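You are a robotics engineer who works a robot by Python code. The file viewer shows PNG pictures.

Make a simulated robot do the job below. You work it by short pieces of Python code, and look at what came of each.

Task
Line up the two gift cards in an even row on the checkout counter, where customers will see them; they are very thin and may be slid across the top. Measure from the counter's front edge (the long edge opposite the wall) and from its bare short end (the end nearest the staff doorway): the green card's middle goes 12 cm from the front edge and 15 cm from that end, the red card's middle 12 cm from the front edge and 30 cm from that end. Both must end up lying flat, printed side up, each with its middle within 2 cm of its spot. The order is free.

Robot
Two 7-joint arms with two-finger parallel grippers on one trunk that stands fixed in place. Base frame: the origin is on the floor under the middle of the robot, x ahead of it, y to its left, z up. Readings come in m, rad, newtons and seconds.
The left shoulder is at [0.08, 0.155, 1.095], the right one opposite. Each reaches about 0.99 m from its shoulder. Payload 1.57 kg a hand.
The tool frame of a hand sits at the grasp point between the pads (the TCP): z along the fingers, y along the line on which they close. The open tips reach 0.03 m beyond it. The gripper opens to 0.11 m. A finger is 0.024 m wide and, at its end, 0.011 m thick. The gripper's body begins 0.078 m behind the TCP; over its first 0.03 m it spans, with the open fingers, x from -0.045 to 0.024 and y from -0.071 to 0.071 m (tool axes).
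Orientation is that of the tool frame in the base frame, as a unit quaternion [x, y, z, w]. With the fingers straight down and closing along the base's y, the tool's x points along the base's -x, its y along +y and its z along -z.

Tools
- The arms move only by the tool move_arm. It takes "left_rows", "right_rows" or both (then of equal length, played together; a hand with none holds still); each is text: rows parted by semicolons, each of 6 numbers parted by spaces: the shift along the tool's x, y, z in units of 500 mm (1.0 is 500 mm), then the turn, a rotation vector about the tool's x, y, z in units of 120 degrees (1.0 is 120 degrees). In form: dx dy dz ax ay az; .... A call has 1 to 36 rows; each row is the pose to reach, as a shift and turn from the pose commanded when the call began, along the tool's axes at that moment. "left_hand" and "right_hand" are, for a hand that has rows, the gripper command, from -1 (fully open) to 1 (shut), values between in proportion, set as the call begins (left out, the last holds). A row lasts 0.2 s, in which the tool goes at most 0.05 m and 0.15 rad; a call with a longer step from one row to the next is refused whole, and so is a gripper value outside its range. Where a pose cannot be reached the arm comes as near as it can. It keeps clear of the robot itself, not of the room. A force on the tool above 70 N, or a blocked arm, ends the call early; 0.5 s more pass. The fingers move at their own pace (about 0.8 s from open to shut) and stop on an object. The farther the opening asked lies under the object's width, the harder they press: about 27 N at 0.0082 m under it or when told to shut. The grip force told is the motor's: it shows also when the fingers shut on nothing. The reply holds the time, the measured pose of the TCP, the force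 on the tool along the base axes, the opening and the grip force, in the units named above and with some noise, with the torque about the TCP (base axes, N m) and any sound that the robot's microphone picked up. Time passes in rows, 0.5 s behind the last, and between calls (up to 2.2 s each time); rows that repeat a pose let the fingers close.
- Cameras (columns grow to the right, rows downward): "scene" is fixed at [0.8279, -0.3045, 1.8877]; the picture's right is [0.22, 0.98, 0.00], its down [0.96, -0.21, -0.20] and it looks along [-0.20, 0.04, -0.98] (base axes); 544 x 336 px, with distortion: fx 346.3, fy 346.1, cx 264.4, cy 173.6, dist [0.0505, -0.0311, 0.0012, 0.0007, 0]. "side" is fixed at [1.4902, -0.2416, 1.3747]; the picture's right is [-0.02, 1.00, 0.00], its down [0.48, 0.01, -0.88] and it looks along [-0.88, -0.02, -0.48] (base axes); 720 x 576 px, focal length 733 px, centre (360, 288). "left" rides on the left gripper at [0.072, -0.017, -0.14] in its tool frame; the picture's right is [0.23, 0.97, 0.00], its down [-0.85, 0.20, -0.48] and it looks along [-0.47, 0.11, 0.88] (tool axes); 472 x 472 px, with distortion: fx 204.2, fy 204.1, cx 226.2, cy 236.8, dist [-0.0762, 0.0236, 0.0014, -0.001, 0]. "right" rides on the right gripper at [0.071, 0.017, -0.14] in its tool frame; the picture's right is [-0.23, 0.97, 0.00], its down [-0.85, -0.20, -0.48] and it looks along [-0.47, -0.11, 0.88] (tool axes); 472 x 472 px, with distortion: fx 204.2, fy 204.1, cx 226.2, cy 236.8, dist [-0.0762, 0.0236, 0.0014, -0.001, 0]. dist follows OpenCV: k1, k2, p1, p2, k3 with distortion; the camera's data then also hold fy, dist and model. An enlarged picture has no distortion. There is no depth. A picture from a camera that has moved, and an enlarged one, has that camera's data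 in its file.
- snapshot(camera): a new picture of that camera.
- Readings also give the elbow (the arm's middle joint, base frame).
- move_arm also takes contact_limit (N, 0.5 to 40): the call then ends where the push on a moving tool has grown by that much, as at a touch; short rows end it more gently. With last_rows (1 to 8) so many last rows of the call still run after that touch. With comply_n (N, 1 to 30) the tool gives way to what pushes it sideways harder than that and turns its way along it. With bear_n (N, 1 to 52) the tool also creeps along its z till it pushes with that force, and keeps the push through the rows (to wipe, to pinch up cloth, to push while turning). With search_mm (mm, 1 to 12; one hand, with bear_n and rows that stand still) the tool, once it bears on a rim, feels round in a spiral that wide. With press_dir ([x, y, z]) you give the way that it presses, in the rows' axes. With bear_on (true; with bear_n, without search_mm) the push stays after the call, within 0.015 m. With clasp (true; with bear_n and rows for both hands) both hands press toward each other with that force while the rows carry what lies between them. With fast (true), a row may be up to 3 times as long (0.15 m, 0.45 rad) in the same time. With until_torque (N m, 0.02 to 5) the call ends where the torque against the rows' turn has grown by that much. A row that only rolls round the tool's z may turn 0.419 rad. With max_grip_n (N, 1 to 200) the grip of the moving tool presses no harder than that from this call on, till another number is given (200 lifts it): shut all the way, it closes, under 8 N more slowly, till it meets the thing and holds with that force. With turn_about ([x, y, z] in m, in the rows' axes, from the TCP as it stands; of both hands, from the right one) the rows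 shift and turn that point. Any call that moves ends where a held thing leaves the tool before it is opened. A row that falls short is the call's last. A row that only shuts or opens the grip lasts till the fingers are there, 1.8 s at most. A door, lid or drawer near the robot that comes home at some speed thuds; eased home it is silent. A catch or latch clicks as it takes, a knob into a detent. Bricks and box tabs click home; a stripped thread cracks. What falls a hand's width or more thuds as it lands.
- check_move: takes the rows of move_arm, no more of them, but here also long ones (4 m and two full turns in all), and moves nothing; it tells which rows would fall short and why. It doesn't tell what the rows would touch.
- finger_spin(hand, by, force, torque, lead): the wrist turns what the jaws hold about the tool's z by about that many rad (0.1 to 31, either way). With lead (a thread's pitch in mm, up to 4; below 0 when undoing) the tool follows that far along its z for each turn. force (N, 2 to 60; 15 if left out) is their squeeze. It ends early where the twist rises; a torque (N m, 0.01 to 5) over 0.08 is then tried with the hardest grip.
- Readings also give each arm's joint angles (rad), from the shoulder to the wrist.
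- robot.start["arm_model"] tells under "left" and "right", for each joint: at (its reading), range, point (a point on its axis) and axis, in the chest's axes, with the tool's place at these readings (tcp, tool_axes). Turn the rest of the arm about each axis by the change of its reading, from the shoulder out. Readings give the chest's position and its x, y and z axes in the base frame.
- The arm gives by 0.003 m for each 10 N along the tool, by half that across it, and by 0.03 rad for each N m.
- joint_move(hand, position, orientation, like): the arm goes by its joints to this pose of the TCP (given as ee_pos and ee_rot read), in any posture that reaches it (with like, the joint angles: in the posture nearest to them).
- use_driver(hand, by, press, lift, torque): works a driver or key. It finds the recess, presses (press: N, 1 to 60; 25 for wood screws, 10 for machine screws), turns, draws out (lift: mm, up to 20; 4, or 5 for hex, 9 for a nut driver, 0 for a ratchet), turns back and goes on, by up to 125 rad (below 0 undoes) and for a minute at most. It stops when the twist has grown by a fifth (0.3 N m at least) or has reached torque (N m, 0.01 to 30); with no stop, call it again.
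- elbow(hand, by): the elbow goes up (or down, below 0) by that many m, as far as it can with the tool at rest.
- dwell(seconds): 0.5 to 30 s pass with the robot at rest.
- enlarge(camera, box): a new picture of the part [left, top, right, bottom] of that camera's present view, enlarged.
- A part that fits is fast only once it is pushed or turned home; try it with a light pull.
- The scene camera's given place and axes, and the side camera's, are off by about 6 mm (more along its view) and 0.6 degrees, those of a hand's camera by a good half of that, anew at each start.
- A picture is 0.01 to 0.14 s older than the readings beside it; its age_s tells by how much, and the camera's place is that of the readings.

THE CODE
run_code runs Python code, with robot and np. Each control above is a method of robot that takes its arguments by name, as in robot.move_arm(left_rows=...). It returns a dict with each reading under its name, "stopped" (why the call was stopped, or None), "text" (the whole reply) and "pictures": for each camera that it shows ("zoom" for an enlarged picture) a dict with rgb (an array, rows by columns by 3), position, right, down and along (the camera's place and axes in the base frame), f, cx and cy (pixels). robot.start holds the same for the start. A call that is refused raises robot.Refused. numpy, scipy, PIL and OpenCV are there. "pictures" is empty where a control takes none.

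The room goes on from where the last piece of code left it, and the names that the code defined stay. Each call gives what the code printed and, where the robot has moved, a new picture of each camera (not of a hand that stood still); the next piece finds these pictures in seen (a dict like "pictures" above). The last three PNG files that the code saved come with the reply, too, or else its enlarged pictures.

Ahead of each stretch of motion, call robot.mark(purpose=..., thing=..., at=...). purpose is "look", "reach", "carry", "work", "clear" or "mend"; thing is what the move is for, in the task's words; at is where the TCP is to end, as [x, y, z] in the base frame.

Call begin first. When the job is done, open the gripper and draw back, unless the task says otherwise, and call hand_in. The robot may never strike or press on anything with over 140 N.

Request:
begin()

```text
The code runs in /workdir/runs/start0.
time: 0.0
left_ee_pos: [0.5129, 0.0266, 1.1798]
left_ee_rot: [0.0, 1.0, 0.0, -0.001]
left_wrist_force: [-0.3, 0.0, 0.6]
left_ft_torque: [0.0, -0.02, -0.01]
left_grip_width: 0.1099
left_grasp_force: 0.0
left_joint angles: [-0.396, 0.215, -0.005, 1.669, -0.152, 1.321, 0.435]
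left_elbow: [0.1925, 0.1686, 1.472]
right_ee_pos: [0.3946, -0.3915, 1.1627]
right_ee_rot: [-0.001, 1.0, 0.001, -0.002]
right_wrist_force: [-0.5, -0.6, -0.4]
right_ft_torque: [0.03, -0.01, -0.02]
right_grip_width: 0.11
right_grasp_force: 0.0
right_joint angles: [0.456, -0.059, -0.073, 1.878, -0.15, 1.244, -0.487]
right_elbow: [0.0926, -0.2276, 1.4806]
chest position: [0.0818, -0.0, 1.0941]
chest axes: [[1.0, 0.0, -0.0024], [0.0, 1.0, 0.0007], [0.0024, -0.0007, 1.0]]
at 0 s; pictures: scene, right, left, side
```

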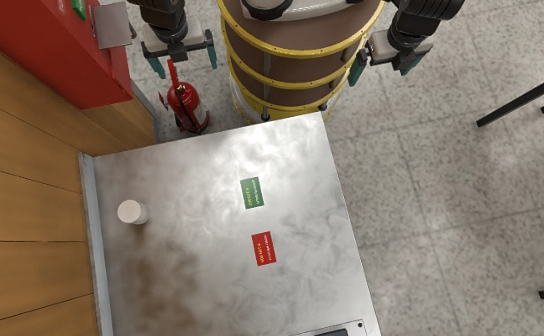

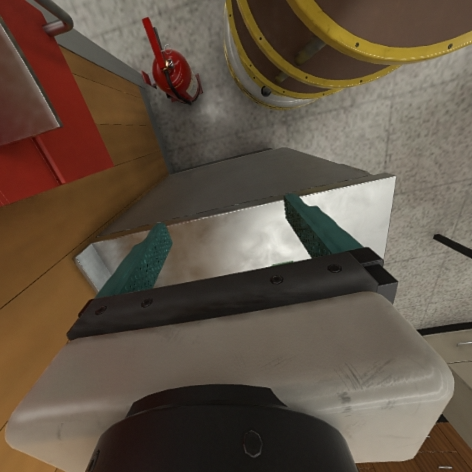

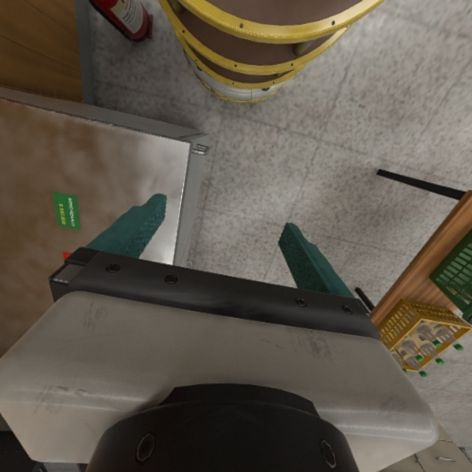

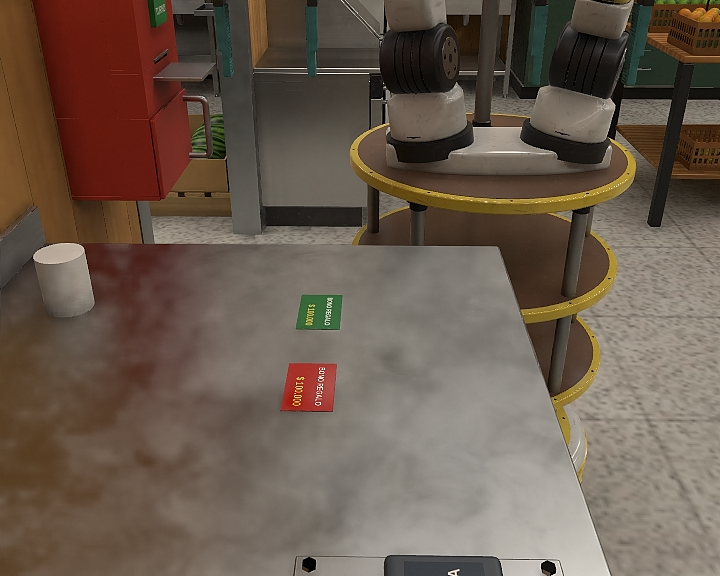

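```python
import cv2, json
from PIL import Image
S=robot.start
print(S.keys())
for k,p in S['pictures'].items():
    print(k,{a:(b if a!='rgb' else b.shape) for a,b in p.items()})
    Image.fromarray(p['rgb']).save(f'start_{k}.png')
print(S['arm_model'])
import os
for k in ['scene','side']:
    im=Image.fromarray(S['pictures'][k]['rgb']); im=im.resize((im.width*2,im.height*2),Image.BICUBIC); im.save(f'big_{k}.png')
```

```text
dict_keys(['stopped', 'text', 'time', 'left_ee_pos', 'left_ee_rot', 'left_wrist_force', 'left_ft_torque', 'left_grip_width', 'left_grasp_force', 'left_joint angles', 'left_elbow', 'right_ee_pos', 'right_ee_rot', 'right_wrist_force', 'right_ft_torque', 'right_grip_width', 'right_grasp_force', 'right_joint angles', 'right_elbow', 'chest position', 'chest axes', 'pictures', 'arm_model'])
scene {'position': array([ 0.8279, -0.3045,  1.8877]), 'right': array([0.2188, 0.9758, 0.    ]), 'down': array([ 0.9557, -0.2143, -0.202 ]), 'along': array([-0.1971,  0.0442, -0.9794]), 'f': 346.3, 'cx': 264.4, 'cy': 173.6, 'fy': 346.1, 'dist': array([ 0.0505, -0.0311,  0.0012,  0.0007,  0.    ]), 'model': 'radial', 'age_s': 0.045, 'rgb': (336, 544, 3)}
right {'position': array([ 0.3215, -0.3738,  1.3038]), 'right': array([2.274e-01, 9.738e-01, 3.000e-04]), 'down': array([ 0.856 , -0.2002,  0.4767]), 'along': array([ 0.4643, -0.1082, -0.879 ]), 'f': 204.2, 'cx': 226.2, 'cy': 236.8, 'fy': 204.1, 'dist': array([-0.0762,  0.0236,  0.0014, -0.001 ,  0.    ]), 'model': 'radial', 'age_s': 0.019, 'rgb': (472, 472, 3)}
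left {'position': array([0.4412, 0.0094, 1.3199]), 'right': array([-2.268e-01,  9.740e-01,  7.000e-04]), 'down': array([0.8548, 0.1987, 0.4793]), 'along': array([ 0.4666,  0.1093, -0.8776]), 'f': 204.2, 'cx': 226.2, 'cy': 236.8, 'fy': 204.1, 'dist': array([-0.0762,  0.0236,  0.0014, -0.001 ,  0.    ]), 'model': 'radial', 'age_s': 0.03, 'rgb': (472, 472, 3)}
side {'position': array([ 1.4902, -0.2416,  1.3747]), 'right': array([-0.0173,  0.9999,  0.    ]), 'down': array([ 0.4765,  0.0082, -0.8791]), 'along': array([-0.879 , -0.0152, -0.4765]), 'f': 732.8, 'cx': 360.0, 'cy': 288.0, 'age_s': 0.042, 'rgb': (576, 720, 3)}
{'left': {'at': [-0.39671, 0.21555, -0.00506, 1.66819, -0.15202, 1.32087, 0.43406], 'range': [[-2.25147, 2.25147], [-1.46608, 2.05949], [-2.56563, 2.56563], [0.03491, 2.56563], [-2.86234, 2.86234], [-2.00713, 2.00713], [-3.00197, 3.00197]], 'point': [[-0.0023, 0.1317, -0.1479], [-0.0026, 0.1557, 0.0002], [0.0203, 0.1645, 0.1153], [0.1086, 0.1695, 0.378], [0.2174, 0.1255, 0.3878], [0.4255, 0.0291, 0.3302], [0.4258, 0.029, 0.2602]], 'axis': [[-0.0024, 0.16, 0.9871], [0.3868, 0.9104, -0.1466], [-0.1949, -0.0747, -0.978], [0.3823, 0.9124, -0.1459], [-0.88, 0.4077, 0.2437], [0.4206, 0.9073, 0.0011], [-0.0039, 0.0007, 1.0]], 'slides': [False, False, False, False, False, False, False], 'tcp': [0.4265, 0.0289, 0.0872], 'tool_axes': [[-1.0, 0.0, -0.0039], [0.0, 1.0, -0.0007], [0.0039, -0.0007, -1.0]]}, 'right': {'at': [0.45588, -0.06021, -0.07365, 1.8785, -0.14957, 1.2439, -0.4873], 'range': [[-2.25147, 2.25147], [-1.46608, 2.05949], [-2.56563, 2.56563], [0.03491, 2.56563], [-2.86234, 2.86234], [-2.00713, 2.00713], [-3.00197, 3.00197]], 'point': [[-0.0023, -0.1305, -0.1477], [-0.0026, -0.1543, 0.0004], [-0.0093, -0.1698, 0.1169], [0.0084, -0.2257, 0.3878], [0.1097, -0.2858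, 0.3886], [0.3079, -0.3908, 0.3135], [0.3082, -0.3908, 0.2435]], 'axis': [[0.0024, 0.1587, -0.9873], [0.44, 0.8865, 0.1435], [-0.0564, -0.1322, 0.9896], [0.5047, 0.8514, 0.1425], [0.8381, -0.4436, -0.3176], [0.4682, 0.8836, 0.0012], [0.0038, -0.0006, -1.0]], 'slides': [False, False, False, False, False, False, False], 'tcp': [0.3088, -0.3909, 0.0705], 'tool_axes': [[-1.0, -0.0001, -0.0038], [-0.0001, 1.0, -0.0006], [0.0038, -0.0006, -1.0]]}}
at 0 s; pictures: start_side.png, big_scene.png, big_side.png
```

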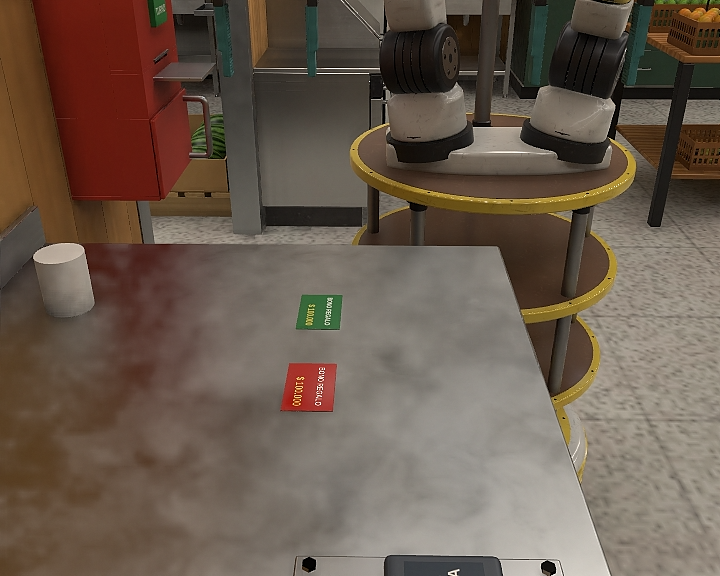

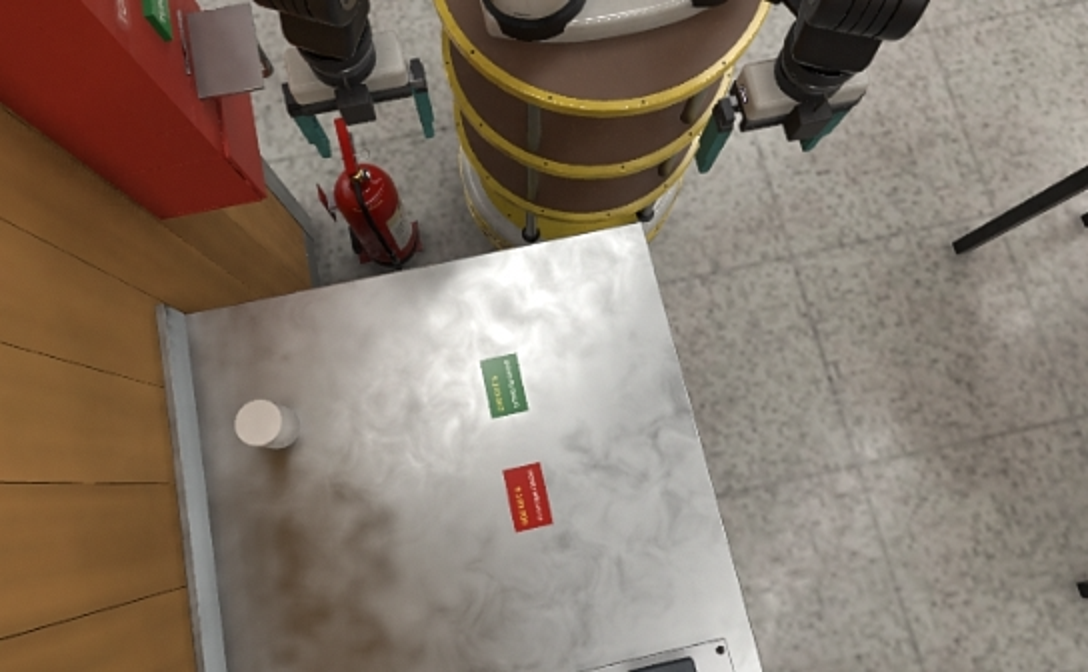

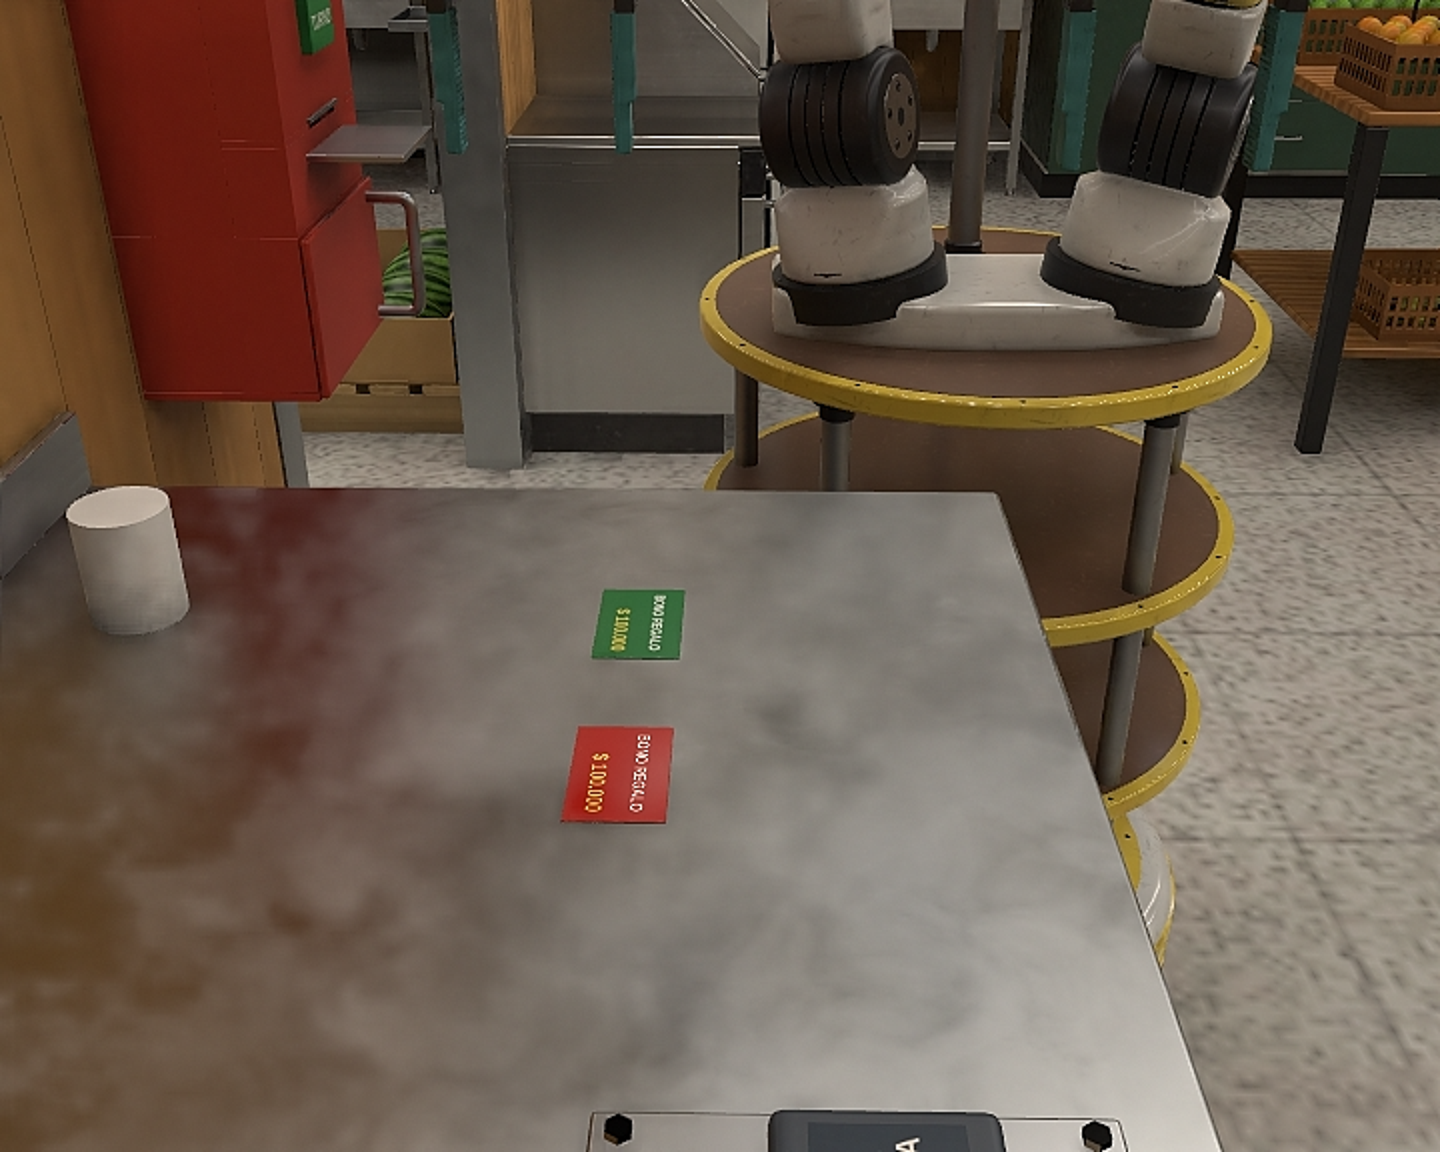

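```python
Z={}
Z['sc']=robot.enlarge(camera='scene',box=[220,100,400,280])['pictures']['zoom']
Z['sd']=robot.enlarge(camera='side',box=[260,225,580,425])['pictures']['zoom']
Z['l']=robot.enlarge(camera='left',box=[20,90,230,300])['pictures']['zoom']
for k,p in Z.items():
    print(k,{a:(b if a!='rgb' else b.shape) for a,b in p.items()})
    Image.fromarray(p['rgb']).save(f'z_{k}.png')
```

```text
sc {'position': array([ 0.8279, -0.3045,  1.8877]), 'right': array([0.2188, 0.9758, 0.    ]), 'down': array([ 0.9557, -0.2143, -0.202 ]), 'along': array([-0.1971,  0.0442, -0.9794]), 'f': 642.7, 'cx': 188.2, 'cy': 136.4, 'age_s': 0.045, 'rgb': (333, 544, 3)}
sd {'position': array([ 1.4902, -0.2416,  1.3747]), 'right': array([-0.0173,  0.9999,  0.    ]), 'down': array([ 0.4765,  0.0082, -0.8791]), 'along': array([-0.879 , -0.0152, -0.4765]), 'f': 1648.8, 'cx': 225.0, 'cy': 204.8, 'age_s': 0.042, 'rgb': (576, 720, 3)}
l {'position': array([0.4412, 0.0094, 1.3199]), 'right': array([-2.268e-01,  9.740e-01,  7.000e-04]), 'down': array([0.8548, 0.1987, 0.4793]), 'along': array([ 0.4666,  0.1093, -0.8776]), 'f': 431.1, 'cx': 463.0, 'cy': 331.3, 'age_s': 0.03, 'rgb': (472, 472, 3)}
at 0 s; pictures: z_sc.png, z_sd.png, z_l.png
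```

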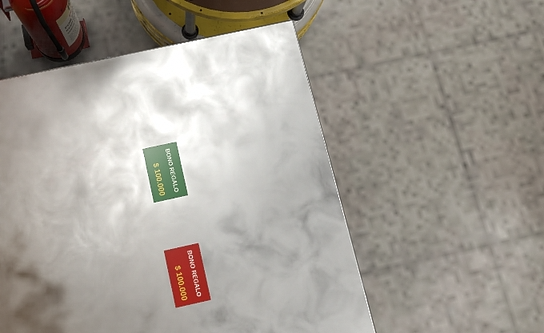

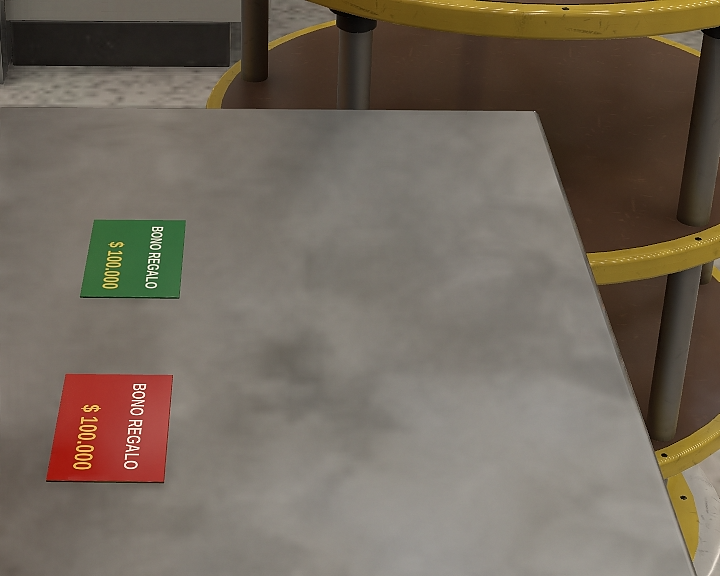

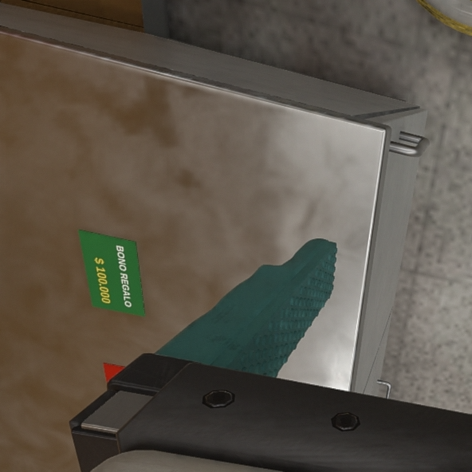

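```python
def ray(p,uv):
    u,v=uv
    if 'dist' in p and p.get('dist') is not None:
        K=np.array([[p['f'],0,p['cx']],[0,p.get('fy',p['f']),p['cy']],[0,0,1.]])
        x,y=cv2.undistortPoints(np.array([[[u,v]]],float),K,np.array(p['dist'],float))[0,0]
    else:
        x=(u-p['cx'])/p['f']; y=(v-p['cy'])/p['f']
    d=np.array(p['along'])+x*np.array(p['right'])+y*np.array(p['down'])
    return np.array(p['position']),d/np.linalg.norm(d)
def onz(p,uv,z):
    o,d=ray(p,uv); return o+d*(z-o[2])/d[2]
def tri(obs):
    A=np.zeros((3,3));b=np.zeros(3)
    R=[ray(p,uv) for p,uv in obs]
    for o,d in R:
        M=np.eye(3)-np.outer(d,d);A+=M;b+=M@o
    X=np.linalg.solve(A,b)
    return X,[round(float(np.linalg.norm(np.cross(X-o,d))),4) for o,d in R]
def proj(p,X):
    q=np.array(X)-p['position']; x=q@p['right'];y=q@p['down'];z=q@p['along']
    x/=z;y/=z
    if 'dist' in p and p.get('dist') is not None:
        k1,k2,p1,p2,k3=p['dist'];r2=x*x+y*y
        s=1+k1*r2+k2*r2*r2+k3*r2**3
        x,y=x*s+2*p1*x*y+p2*(r2+2*x*x),y*s+p1*(r2+2*y*y)+2*p2*x*y
    return np.array([p['cx']+p['f']*x,p['cy']+p.get('fy',p['f'])*y])
def cmask(rgb,col):
    h=cv2.cvtColor(rgb,cv2.COLOR_RGB2HSV).astype(int)
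    if col=='g': return ((h[...,0]>45)&(h[...,0]<78)&(h[...,1]>60)).astype(np.uint8)
    return (((h[...,0]<6)|(h[...,0]>172))&(h[...,1]>110)&(h[...,2]>90)).astype(np.uint8)
def quad(p,col,near):
    m=cmask(p['rgb'],col); m=cv2.morphologyEx(m,cv2.MORPH_CLOSE,np.ones((5,5),np.uint8))
    cs,_=cv2.findContours(m,cv2.RETR_EXTERNAL,cv2.CHAIN_APPROX_NONE)
    cs=[c for c in cs if cv2.contourArea(c)>100]
    c=min(cs,key=lambda c:np.linalg.norm(c[:,0].mean(0)-near))
    hull=cv2.convexHull(c)
    for e in np.arange(1,30,0.5):
        a=cv2.approxPolyDP(hull,e,True)
        if len(a)<=4:break
    a=a[:,0].astype(float); pts=c[:,0].astype(float); cen=a.mean(0)
    L=[]
    for i in range(4):
        P,Q=a[i],a[(i+1)%4]; t=(Q-P);l=np.linalg.norm(t);t/=l;n=np.array([-t[1],t[0]])
        s=(pts-P)@t;d=(pts-P)@n
        k=(s>.12*l)&(s<.88*l)&(abs(d)<3)
        vx,vy,x0,y0=cv2.fitLine(pts[k].astype(np.float32),cv2.DIST_HUBER,0,.01,.01).ravel()
        n=np.array([-vy,vx]);
        if n@(np.array([x0,y0])-cen)<0:n=-n
        L.append((n,n@np.array([x0,y0])+0.5))
    C=np.array([np.linalg.solve(np.array([L[i-1][0],L[i][0]]),[L[i-1][1],L[i][1]]) for i in range(4)])
    return C
def order(p,C,z=0.85):
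    W=np.array([onz(p,c,z) for c in C]); m=W.mean(0)
    ang=np.arctan2(W[:,1]-m[1],W[:,0]-m[0]); return C[np.argsort(ang)]
Q={}
for k,col,near in [('sc','g',(165,172)),('sc','r',(187,275)),('sd','g',(132,258)),('sd','r',(110,428)),('l','g',(112,272))]:
    Q[k,col]=order(Z[k],quad(Z[k],col,near)); print(k,col,Q[k,col].round(1).tolist())
for col in 'gr':
    ks=[k for k in ['sc','sd','l'] if (k,col) in Q]
    for use in [ks,['sc','sd']]:
        W=[tri([(Z[k],Q[k,col][i]) for k in use]) for i in range(4)]
        for w in W: print(col,use,w[0].round(4),w[1])
print(tri([(Z['sc'],(293,20.3)),(Z['sd'],(536,111.5)),(Z['l'],(386,128))]))
print(tri([(Z['sc'],(293,20.3)),(Z['sd'],(536,111.5)),(Z['l'],(386,128)),(S['pictures']['right'],(395,176))]))
```

```text
sc g [[153.39999389648438, 164.0], [150.6999969482422, 202.1999969482422], [187.10000610351562, 194.3000030517578], [177.6999969482422, 154.6999969482422]]
sc r [[163.60000610351562, 250.5], [175.39999389648438, 307.29998779296875], [210.1999969482422, 299.29998779296875], [197.89999389648438, 242.5]]
sd g [[93.4000015258789, 219.5], [79.0999984741211, 297.5], [179.0, 297.5], [185.60000610351562, 219.5]]
sd r [[65.30000305175781, 373.0], [44.900001525878906, 480.5], [163.6999969482422, 480.5], [172.5, 374.79998779296875]]
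l g [[77.5999984741211, 229.10000610351562], [92.0, 305.8999938964844], [144.6999969482422, 315.8999938964844], [135.3000030517578, 241.10000610351562]]
g ['sc', 'sd', 'l'] [ 0.6484 -0.3293  0.9026] [0.0139, 0.0061, 0.0106]
g ['sc', 'sd', 'l'] [ 0.7209 -0.3357  0.9002] [0.0048, 0.0012, 0.004]
g ['sc', 'sd', 'l'] [ 0.7208 -0.2802  0.901 ] [0.0033, 0.0011, 0.0028]
g ['sc', 'sd', 'l'] [ 0.6455 -0.2808  0.901 ] [0.0087, 0.0052, 0.0066]
g ['sc', 'sd'] [ 0.6634 -0.3267  0.9165] [0.0047, 0.0047]
g ['sc', 'sd'] [ 0.7167 -0.3372  0.8964] [0.0017, 0.0017]
g ['sc', 'sd'] [ 0.7174 -0.2809  0.8974] [0.0006, 0.0006]
g ['sc', 'sd'] [ 0.656  -0.2807  0.9125] [0.0018, 0.0018]
r ['sc', 'sd'] [ 0.7931 -0.3351  0.8984] [0.0001, 0.0001]
r ['sc', 'sd'] [ 0.8785 -0.3357  0.8964] [0.0003, 0.0003]
r ['sc', 'sd'] [ 0.8785 -0.2814  0.8971] [0.0007, 0.0007]
r ['sc', 'sd'] [ 0.7927 -0.2809  0.8977] [0.0005, 0.0005]
r ['sc', 'sd'] [ 0.7931 -0.3351  0.8984] [0.0001, 0.0001]
r ['sc', 'sd'] [ 0.8785 -0.3357  0.8964] [0.0003, 0.0003]
r ['sc', 'sd'] [ 0.8785 -0.2814  0.8971] [0.0007, 0.0007]
r ['sc', 'sd'] [ 0.7927 -0.2809  0.8977] [0.0005, 0.0005]
(array([ 0.47971745, -0.05048528,  0.90097104]), [0.0016, 0.0011, 0.001])
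(array([ 0.47847729, -0.05128841,  0.89765578]), [0.0015, 0.003, 0.0025, 0.0042])
at 0 s; pictures: none, as the robot has not moved
```

```python
Q['sc','g']=np.array([(142.5,148.3),(153.7,202),(187.3,194.6),(176.7,141.7)])
from scipy.ndimage import map_coordinates, gaussian_filter1d
def edgepts(p,A,B,n=30,w=5,sign=0):
    g=p['rgb'].astype(float).mean(2);A=np.array(A,float);B=np.array(B,float)
    t=(B-A)/np.linalg.norm(B-A);nn=np.array([-t[1],t[0]]);out=[]
    s=np.arange(-w,w+.01,.25)
    for a in np.linspace(0,1,n):
        P=A+a*(B-A)
        pr=np.mean([map_coordinates(g,[(P+k*t)[1]+s*nn[1],(P+k*t)[0]+s*nn[0]],order=1,mode='nearest') for k in (-2,-1,0,1,2)],0)
        d=gaussian_filter1d(pr,2,order=1)
        i=np.argmax(abs(d) if sign==0 else sign*d); out.append(P+s[i]*nn)
    return np.array(out)
def fitw(p,pts,z):
    W=np.array([onz(p,q,z)[:2] for q in pts])
    vx,vy,x0,y0=cv2.fitLine(W.astype(np.float32),cv2.DIST_HUBER,0.001,1e-5,1e-5).ravel()
    return np.array([x0,y0],float),np.array([vx,vy],float),W
def inter(a,b):
    t=np.linalg.solve(np.array([a[1],-b[1]]).T,b[0]-a[0]);return a[0]+t[0]*a[1]
E={'sc':[((5,79.5),(285,22)),((296,30),(374,325))],'sd':[((5,107.5),(525,111)),((540,122),(690,565))],'l':[((10,34),(375,126)),((385,140),(354,380))]}
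for z in (0.897,0.90):
  for k in E:
    a=fitw(Z[k],edgepts(Z[k],*E[k][0],w=3),z);b=fitw(Z[k],edgepts(Z[k],*E[k][1],w=3),z)
    c=inter(a,b)
    ex=b[1]*np.sign(b[1][0]);ey=a[1]*np.sign(a[1][1])
    print(z,k,'corner',c.round(4),'front dir',np.degrees(np.arctan2(ex[1],ex[0])).round(2),'end dir',np.degrees(np.arctan2(-ey[0],ey[1])).round(2))
    for col in 'gr':
        if (k,col) in Q:
            W=np.array([onz(Z[k],q,z)[:2] for q in Q[k,col]]);m=W.mean(0)
            d=(W[1]-W[0]+W[2]-W[3])/2;e=(W[3]-W[0]+W[2]-W[1])/2
            print('   ',col,m.round(4),'size',np.linalg.norm(d).round(4),np.linalg.norm(e).round(4),'yaw',np.degrees(np.arctan2(d[1],d[0])).round(1),'from end',abs(np.cross(ey,m-c)).round(4),'from front',abs(np.cross(ex,m-c)).round(4))
```

```text
0.897 sc corner [ 0.4763 -0.0519] front dir -0.29 end dir -0.51
    g [ 0.6749 -0.3072] size 0.0856 0.0538 yaw -0.8 from end 0.2009 from front 0.2542
    r [ 0.8357 -0.3085] size 0.0856 0.0535 yaw -0.4 from end 0.3617 from front 0.2547
0.897 sd corner [ 0.4714 -0.0471] front dir -0.25 end dir -0.18
    g [ 0.6727 -0.3078] size 0.0887 0.0551 yaw -0.1 from end 0.2021 from front 0.2598
    r [ 0.835  -0.3081] size 0.0875 0.0551 yaw -0.2 from end 0.3645 from front 0.2594
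0.897 l corner [ 0.4824 -0.0521] front dir -0.1 end dir -0.28
    g [ 0.6833 -0.3087] size 0.0863 0.0541 yaw -0.5 from end 0.2021 from front 0.2563
0.9 sc corner [ 0.4773 -0.0527] front dir -0.29 end dir -0.51
    g [ 0.6754 -0.3072] size 0.0853 0.0537 yaw -0.8 from end 0.2003 from front 0.2534
    r [ 0.8356 -0.3085] size 0.0854 0.0533 yaw -0.4 from end 0.3606 from front 0.254
0.9 sd corner [ 0.4778 -0.0483] front dir -0.25 end dir -0.18
    g [ 0.6778 -0.3073] size 0.0882 0.0547 yaw -0.1 from end 0.2009 from front 0.2581
    r [ 0.8391 -0.3077] size 0.0869 0.0547 yaw -0.2 from end 0.3622 from front 0.2578
0.9 l corner [ 0.4821 -0.0516] front dir -0.1 end dir -0.28
    g [ 0.6815 -0.3065] size 0.0857 0.0537 yaw -0.5 from end 0.2007 from front 0.2545
at 0 s; pictures: none, as the robot has not moved
```

```python
from scipy.spatial.transform import Rotation as Rot, Slerp
def fmt(p0,R0,poses):
    out=[]
    for p,R in poses:
        d=R0.inv().apply(np.array(p)-p0)/0.5; a=(R0.inv()*R).as_rotvec()/np.radians(120)
        out.append(' '.join(f'{v:.5f}' for v in np.r_[d,a]))
    return '; '.join(out)
def ease(n):
    t=np.arange(1,n+1)/n; return t*t*(3-2*t)
def bez(P,n):
    P=np.array(P,float);t=np.linspace(0,1,400)[:,None]
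    from math import comb
    k=len(P)-1;C=sum(comb(k,i)*(1-t)**(k-i)*t**i*P[i] for i in range(k+1))
    s=np.r_[0,np.cumsum(np.linalg.norm(np.diff(C,axis=0),axis=1))]
    return np.array([[np.interp(e*s[-1],s,C[:,j]) for j in range(3)] for e in ease(n)])
def path(P,R0,R1,n):
    sl=Slerp([0,1],Rot.concatenate([R0,R1])); return list(zip(bez(P,n),[sl(min(1,e)) for e in ease(n)]))
th=np.radians(20)
RT=Rot.from_matrix(np.array([[-np.cos(th),0,-np.sin(th)],[0,1,0],[np.sin(th),0,-np.cos(th)]]).T)
print(RT.as_quat())
p0=np.array(S['right_ee_pos']);R0=Rot.from_quat(S['right_ee_rot'])
way=[(0.678,-0.307,0.95),(0.678,-0.307,0.93),(0.628,-0.172,0.93),(0.73,-0.24,0.98),(0.836,-0.308,0.95),(0.836,-0.308,0.93),(0.776,-0.173,0.93),(0.55,-0.25,1.12)]
print(robot.check_move(right_rows=fmt(p0,R0,[(w,RT) for w in way]))['text'])
P=S['pictures']
print('tray',tri([(P['scene'],(131.5,44)),(P['side'],(202,80))]),'roll',onz(P['side'],(70,308),0.9))
app=path([p0,(0.56,-0.34,1.13),(0.678,-0.307,1.04),(0.678,-0.307,0.95)],R0,RT,14)
print(np.linalg.norm(np.diff([p0]+[a[0] for a in app],axis=0),axis=1).round(3))
```

```text
[0.         0.98480775 0.         0.17364818]
every row is in reach
tray (array([ 0.2766106 , -0.52036896,  1.10201554]), [0.0012, 0.0012]) roll [ 0.67532749 -0.63111464  0.9       ]
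[0.006 0.016 0.024 0.031 0.036 0.04  0.041 0.041 0.04  0.036 0.031 0.024
 0.016 0.006]
at 0 s; pictures: scene, side
```

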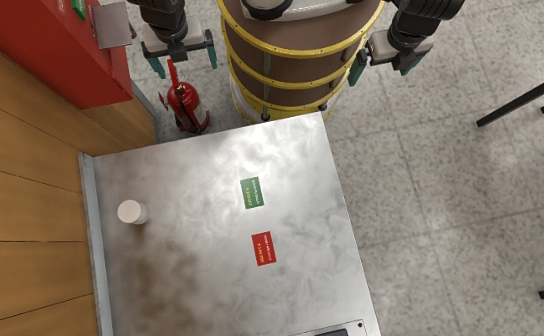

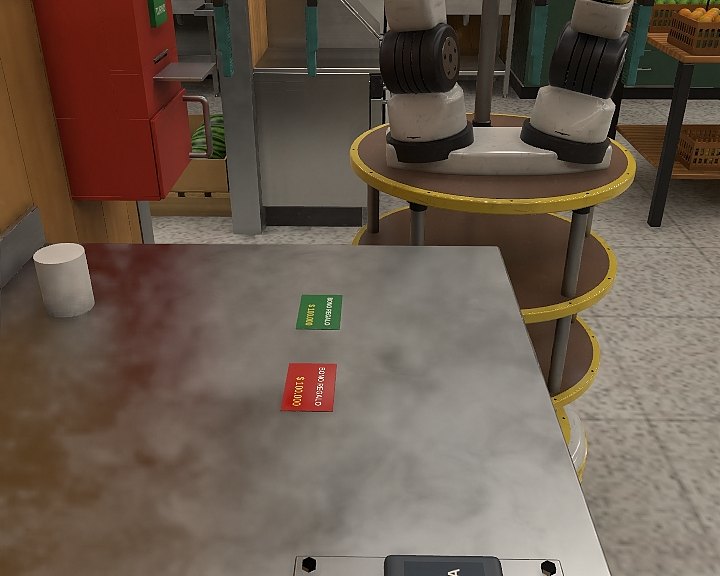

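```python
robot.mark(purpose='reach',thing='green gift card',at=[0.678,-0.307,0.932])
r=robot.move_arm(right_rows=fmt(p0,R0,app),right_hand=0.70)
print(r['text'])
z=robot.enlarge(camera='right',box=[146,140,306,300])['pictures']['zoom']; Image.fromarray(z['rgb']).save('a.png')
z2=robot.enlarge(camera='side',box=[240,220,400,350])['pictures']['zoom']; Image.fromarray(z2['rgb']).save('b.png')
```

```text
time: 3.8
left_ee_pos: [0.5126, 0.0268, 1.1796]
left_ee_rot: [0.0, 1.0, 0.001, -0.001]
left_wrist_force: [-0.4, 0.1, -0.1]
left_ft_torque: [0.02, -0.02, 0.03]
left_grip_width: 0.1099
left_grasp_force: 0.1
left_joint angles: [-0.398, 0.213, -0.005, 1.67, -0.152, 1.321, 0.435]
left_elbow: [0.1935, 0.1712, 1.4752]
right_ee_pos: [0.6776, -0.3085, 0.9522]
right_ee_rot: [0.0, 0.985, 0.0, 0.175]
right_wrist_force: [-0.8, 0.0, 0.3]
right_ft_torque: [0.01, -0.01, 0.02]
right_grip_width: 0.0164
right_grasp_force: 0.0
right_joint angles: [0.276, 0.56, 0.019, 1.733, -0.147, 0.469, -0.173]
right_elbow: [0.3112, -0.2722, 1.3928]
right joints allow a turn about the tool's z of: [4.014, -3.491]
chest position: [0.0826, -0.0001, 1.0952]
chest axes: [[1.0, 0.0, -0.0031], [0.0, 1.0, 0.0006], [0.0031, -0.0006, 1.0]]
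at 4 s; pictures: scene, right, side, a.png, b.png
```

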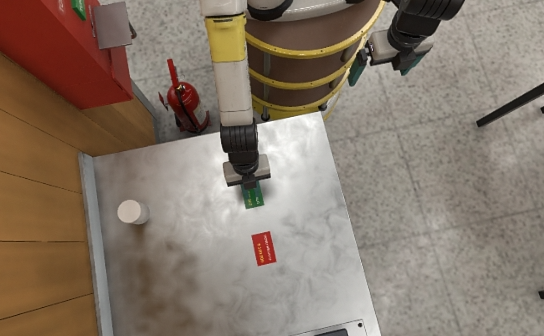

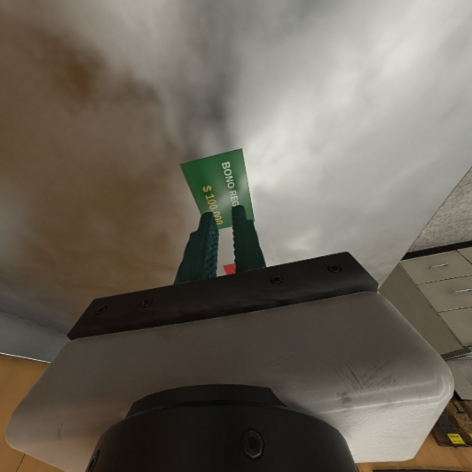

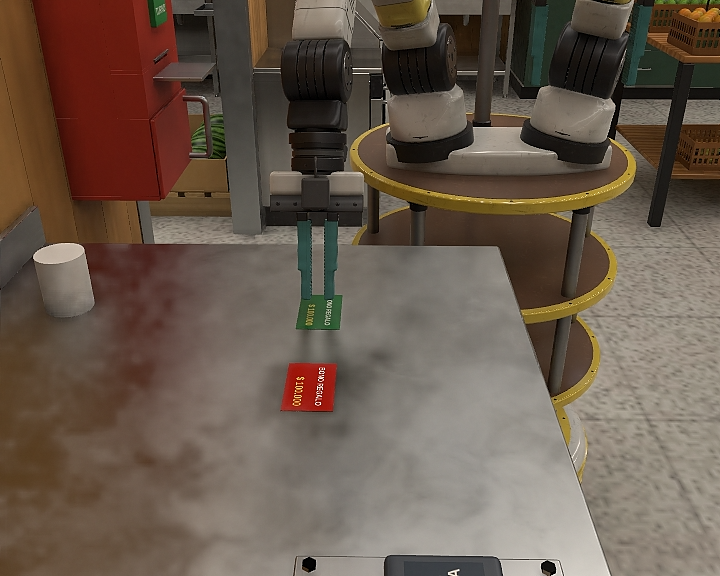

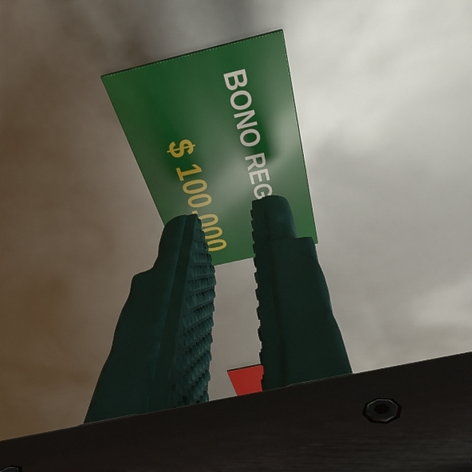

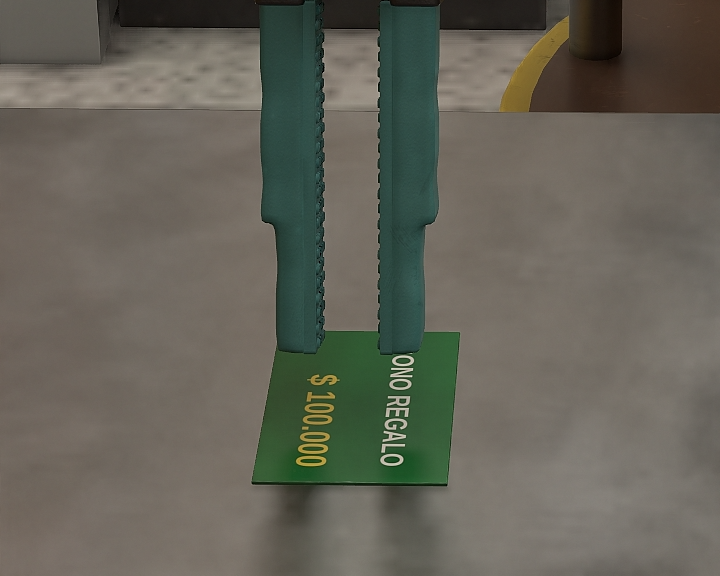

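```python
for uv in [(101,76),(282.5,29.5),(317,243)]: print(onz(z,uv,0.9).round(4))
pc=np.array([0.678,-0.307,0.95])
rows=[(pc+np.array([0,0.001*min(1,i/2),-0.004*i]),RT) for i in range(1,8)]
r=robot.move_arm(right_rows=fmt(pc,RT,rows),contact_limit=2.5)
def show(r): print(r['stopped']);print('\n'.join(l for l in r['text'].split('\n') if not l.startswith(('left','chest'))))
show(r)
z=robot.enlarge(camera='right',box=[146,140,306,300])['pictures']['zoom']; Image.fromarray(z['rgb']).save('a.png')
z2=robot.enlarge(camera='side',box=[240,220,400,350])['pictures']['zoom']; Image.fromarray(z2['rgb']).save('b.png')
```

```text
[ 0.6388 -0.3362  0.9   ]
[ 0.6386 -0.2831  0.9   ]
[ 0.7239 -0.2832  0.9   ]
stopped in row 7 (right hand): the force on the tool changed by as much as was asked; the commanded pose now lies on the row's line, as far along as the tool got
time: 5.6
right_ee_pos: [0.6776, -0.3073, 0.9339]
right_ee_rot: [0.0, 0.985, 0.0, 0.175]
right_wrist_force: [0.1, -0.1, 0.5]
right_ft_torque: [0.0, -0.02, 0.0]
right_grip_width: 0.0164
right_grasp_force: 0.1
right_joint angles: [0.274, 0.592, 0.014, 1.74, -0.15, 0.431, -0.169]
right_elbow: [0.3214, -0.2693, 1.3812]
right joints allow a turn about the tool's z of: [4.189, -3.491]
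stopped in row 7 (right hand): the force on the tool changed by as much as was asked; the commanded pose now lies on the row's line, as far along as the tool got
at 6 s; pictures: scene, right, side, a.png, b.png
```

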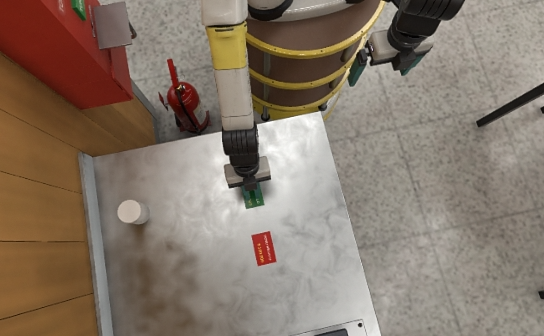

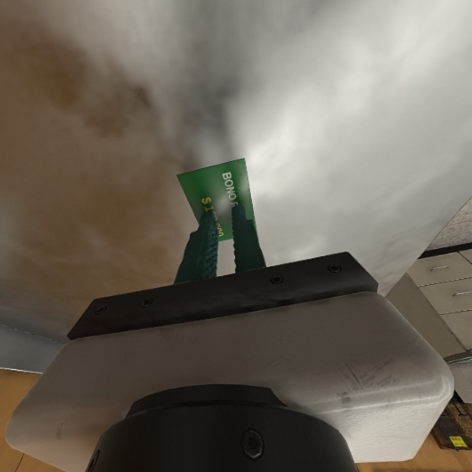

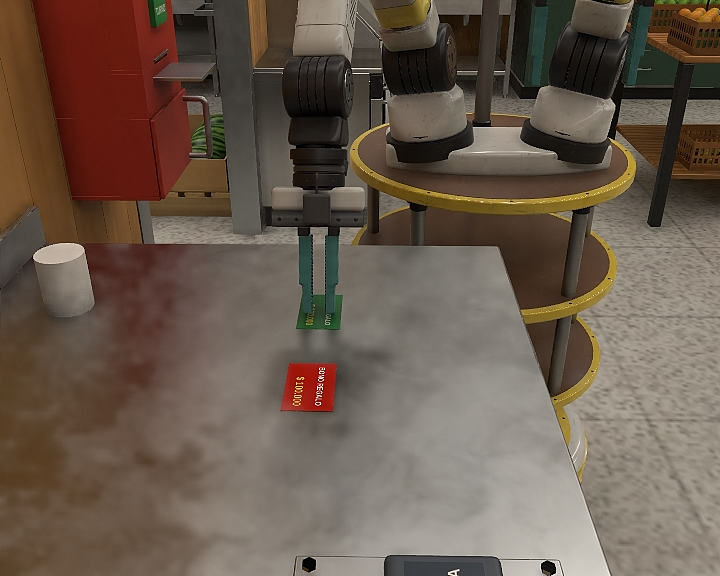

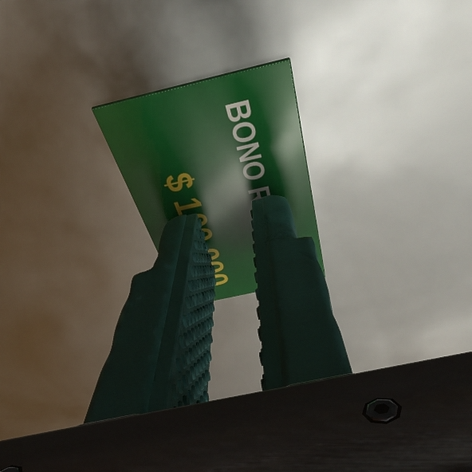

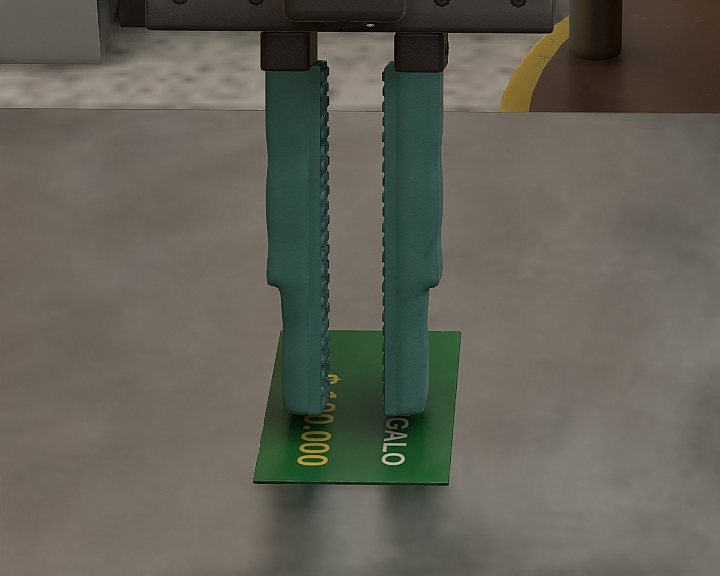

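```python
pc=np.array(r['right_ee_pos'])
dg=np.array([-0.0505,0.1355,0])
pd=RT.inv().apply([0,0,-1.]).round(4).tolist()
robot.mark(purpose='work',thing='green gift card',at=(pc+dg).round(3).tolist())
dz=np.array([0,0,-0.001])
rows=[(pc+dz,RT)]*2+[(pc+dz+e*dg,RT) for e in ease(14)]
r=robot.move_arm(right_rows=fmt(pc,RT,rows),bear_n=5,press_dir=pd)
show(r)
z=robot.enlarge(camera='right',box=[146,140,306,300])['pictures']['zoom']; Image.fromarray(z['rgb']).save('a.png')
z2=robot.enlarge(camera='side',box=[260,225,580,425])['pictures']['zoom']; Image.fromarray(z2['rgb']).save('b.png')
z3=robot.enlarge(camera='left',box=[20,90,230,300])['pictures']['zoom']; Image.fromarray(z3['rgb']).save('c.png')
```

```text
None
time: 9.2
right_ee_pos: [0.6269, -0.1711, 0.9325]
right_ee_rot: [0.0, 0.985, -0.003, 0.175]
right_wrist_force: [1.3, -1.4, 5.6]
right_ft_torque: [-0.08, 0.02, -0.02]
right_grip_width: 0.0166
right_grasp_force: 0.6
right_joint angles: [-0.143, 0.506, -0.19, 2.004, -0.215, 0.286, 0.161]
right_elbow: [0.3029, -0.1816, 1.4187]
right joints allow a turn about the tool's z of: [4.014, -4.014]
at 9 s; pictures: scene, right, side, a.png, b.png, c.png
```

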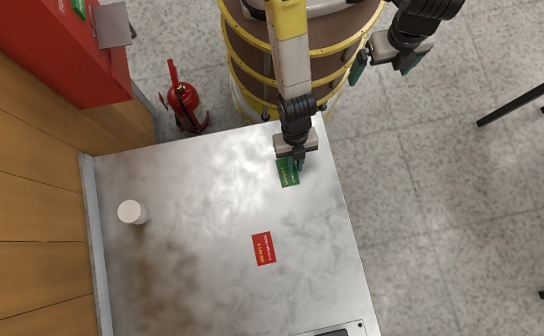

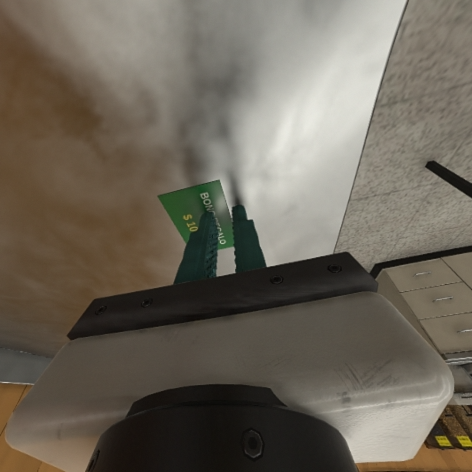

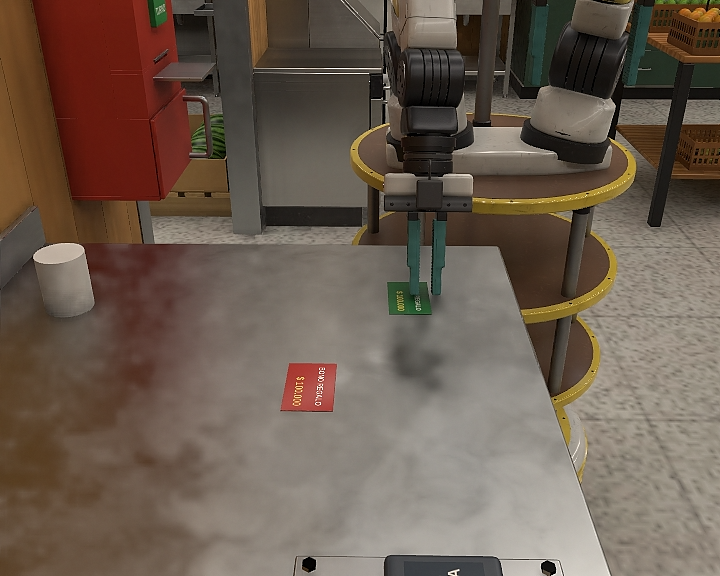

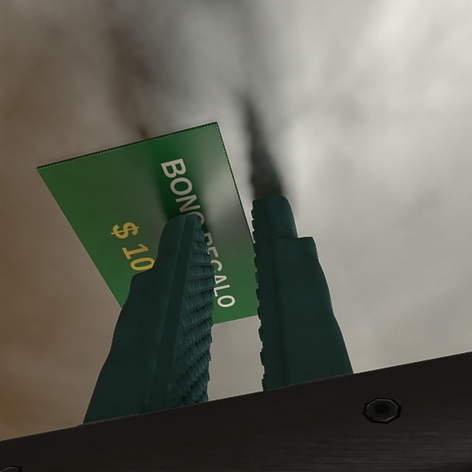

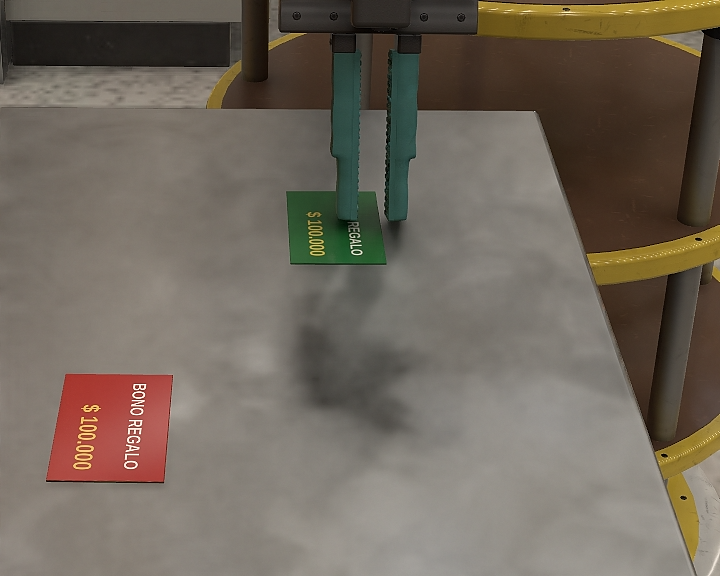

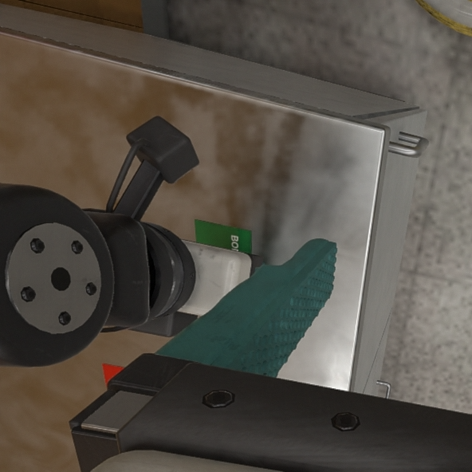

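```python
FR={}
for k in E:
    a=fitw(Z[k],edgepts(Z[k],*E[k][0],w=3),0.9);b=fitw(Z[k],edgepts(Z[k],*E[k][1],w=3),0.9)
    FR[k]=(inter(a,b),b[1]*np.sign(b[1][0]),a[1]*np.sign(a[1][1]))
def cr(a,b): return a[0]*b[1]-a[1]*b[0]
def rep(p,k,C,name=''):
    c,ex,ey=FR[k];C=order(p,np.array(C,float),0.9)
    W=np.array([onz(p,q,0.9007)[:2] for q in C]);m=W.mean(0)
    d=(W[1]-W[0]+W[2]-W[3])/2;e=(W[3]-W[0]+W[2]-W[1])/2
    print(name,k,m.round(4),'size',np.linalg.norm(d).round(4),np.linalg.norm(e).round(4),'yaw',np.degrees(np.arctan2(d[1],d[0])).round(1),'from end',abs(cr(ey,m-c)).round(4),'from front',abs(cr(ex,m-c)).round(4))
    return m
rep(z2,'sd',quad(z2,'g',(335,230)),'g')
rep(z2,'sd',[(286.5,191),(375,192),(386.5,264),(290,263)],'g')
for uv in [(37,167.5),(217.5,122.5)]: print(onz(z,uv,0.9007).round(4))
for uv in [(194.5,219.5),(251.5,231)]: print('l',onz(z3,uv,0.9007).round(4))
pr=seen['right']
print('front edge by right cam',[onz(pr,q,0.9).round(4) for q in edgepts(pr,(405,8),(338,240),n=5,w=4)])
```

```text
Traceback (most recent call last):
  File "code9", line 13, in <module>
    rep(z2,'sd',quad(z2,'g',(335,230)),'g')
                ~~~~^^^^^^^^^^^^^^^^^^
  File "code3", line 47, in quad
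    vx,vy,x0,y0=cv2.fitLine(pts[k].astype(np.float32),cv2.DIST_HUBER,0,.01,.01).ravel()
                ~~~~~~~~~~~^^^^^^^^^^^^^^^^^^^^^^^^^^^^^^^^^^^^^^^^^^^^^^^^^^^^
cv2.error: OpenCV(4.12.0) /io/opencv/modules/imgproc/src/linefit.cpp:50: error: (-215:Assertion failed) count > 0 in function 'fitLine2D_wods'
at 9 s; pictures: none, as the robot has not moved
```

```python
rep(z2,'sd',[(286.5,191),(375,192),(386.5,264),(290,263)],'g')
for uv in [(37,167.5),(217.5,122.5)]: print(onz(z,uv,0.9007).round(4))
for uv in [(194.5,219.5),(251.5,231)]: print('l',onz(z3,uv,0.9007).round(4))
pr=seen['right']
print('front edge by right cam',[onz(pr,q,0.9).round(4) for q in edgepts(pr,(405,8),(338,240),n=5,w=4)])
print(FR)
```

```text
g sd [ 0.641  -0.1918] size 0.0868 0.0544 yaw 0.6 from end 0.1637 from front 0.1428
[ 0.6006 -0.2215  0.9007]
[ 0.5998 -0.1684  0.9007]
l [ 0.6021 -0.2174  0.9007]
l [ 0.6012 -0.1636  0.9007]
front edge by right cam [array([ 0.5277, -0.0573,  0.9   ]), array([ 0.5489, -0.0572,  0.9   ]), array([ 0.5812, -0.0573,  0.9   ]), array([ 0.6301, -0.0571,  0.9   ]), array([ 0.7103, -0.0569,  0.9   ])]
{'sc': (array([ 0.47734806, -0.05270987]), array([ 0.9999873, -0.0050348]), array([0.00892206, 0.99996018])), 'sd': (array([ 0.47778858, -0.04834641]), array([ 0.99999052, -0.00435633]), array([0.00318856, 0.99999493])), 'l': (array([ 0.48207767, -0.0516305 ]), array([ 0.99999839, -0.00180739]), array([0.00486594, 0.99998814]))}
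at 9 s; pictures: none, as the robot has not moved
```

```python
pc=np.array(r['right_ee_pos'])
dg=np.array([-0.0135,0.0205,0])
robot.mark(purpose='work',thing='green gift card',at=(pc+dg).round(3).tolist())
rows=[(pc+e*dg,RT) for e in ease(5)]
r=robot.move_arm(right_rows=fmt(pc,RT,rows),bear_n=7,press_dir=pd)
show(r)
z=robot.enlarge(camera='right',box=[146,140,306,300])['pictures']['zoom']; Image.fromarray(z['rgb']).save('a.png')
z2=robot.enlarge(camera='side',box=[260,225,580,425])['pictures']['zoom']; Image.fromarray(z2['rgb']).save('b.png')
z3=robot.enlarge(camera='left',box=[20,90,230,300])['pictures']['zoom']; Image.fromarray(z3['rgb']).save('c.png')
```

```text
None
time: 10.5
right_ee_pos: [0.6139, -0.1516, 0.9336]
right_ee_rot: [0.0, 0.985, -0.003, 0.174]
right_wrist_force: [1.9, -1.7, 6.3]
right_ft_torque: [-0.12, -0.03, 0.01]
right_grip_width: 0.0166
right_grasp_force: 1.8
right_joint angles: [-0.223, 0.496, -0.232, 2.047, -0.225, 0.265, 0.215]
right_elbow: [0.2965, -0.1666, 1.426]
right joints allow a turn about the tool's z of: [4.014, -4.014]
at 11 s; pictures: scene, right, side, a.png, b.png, c.png
```

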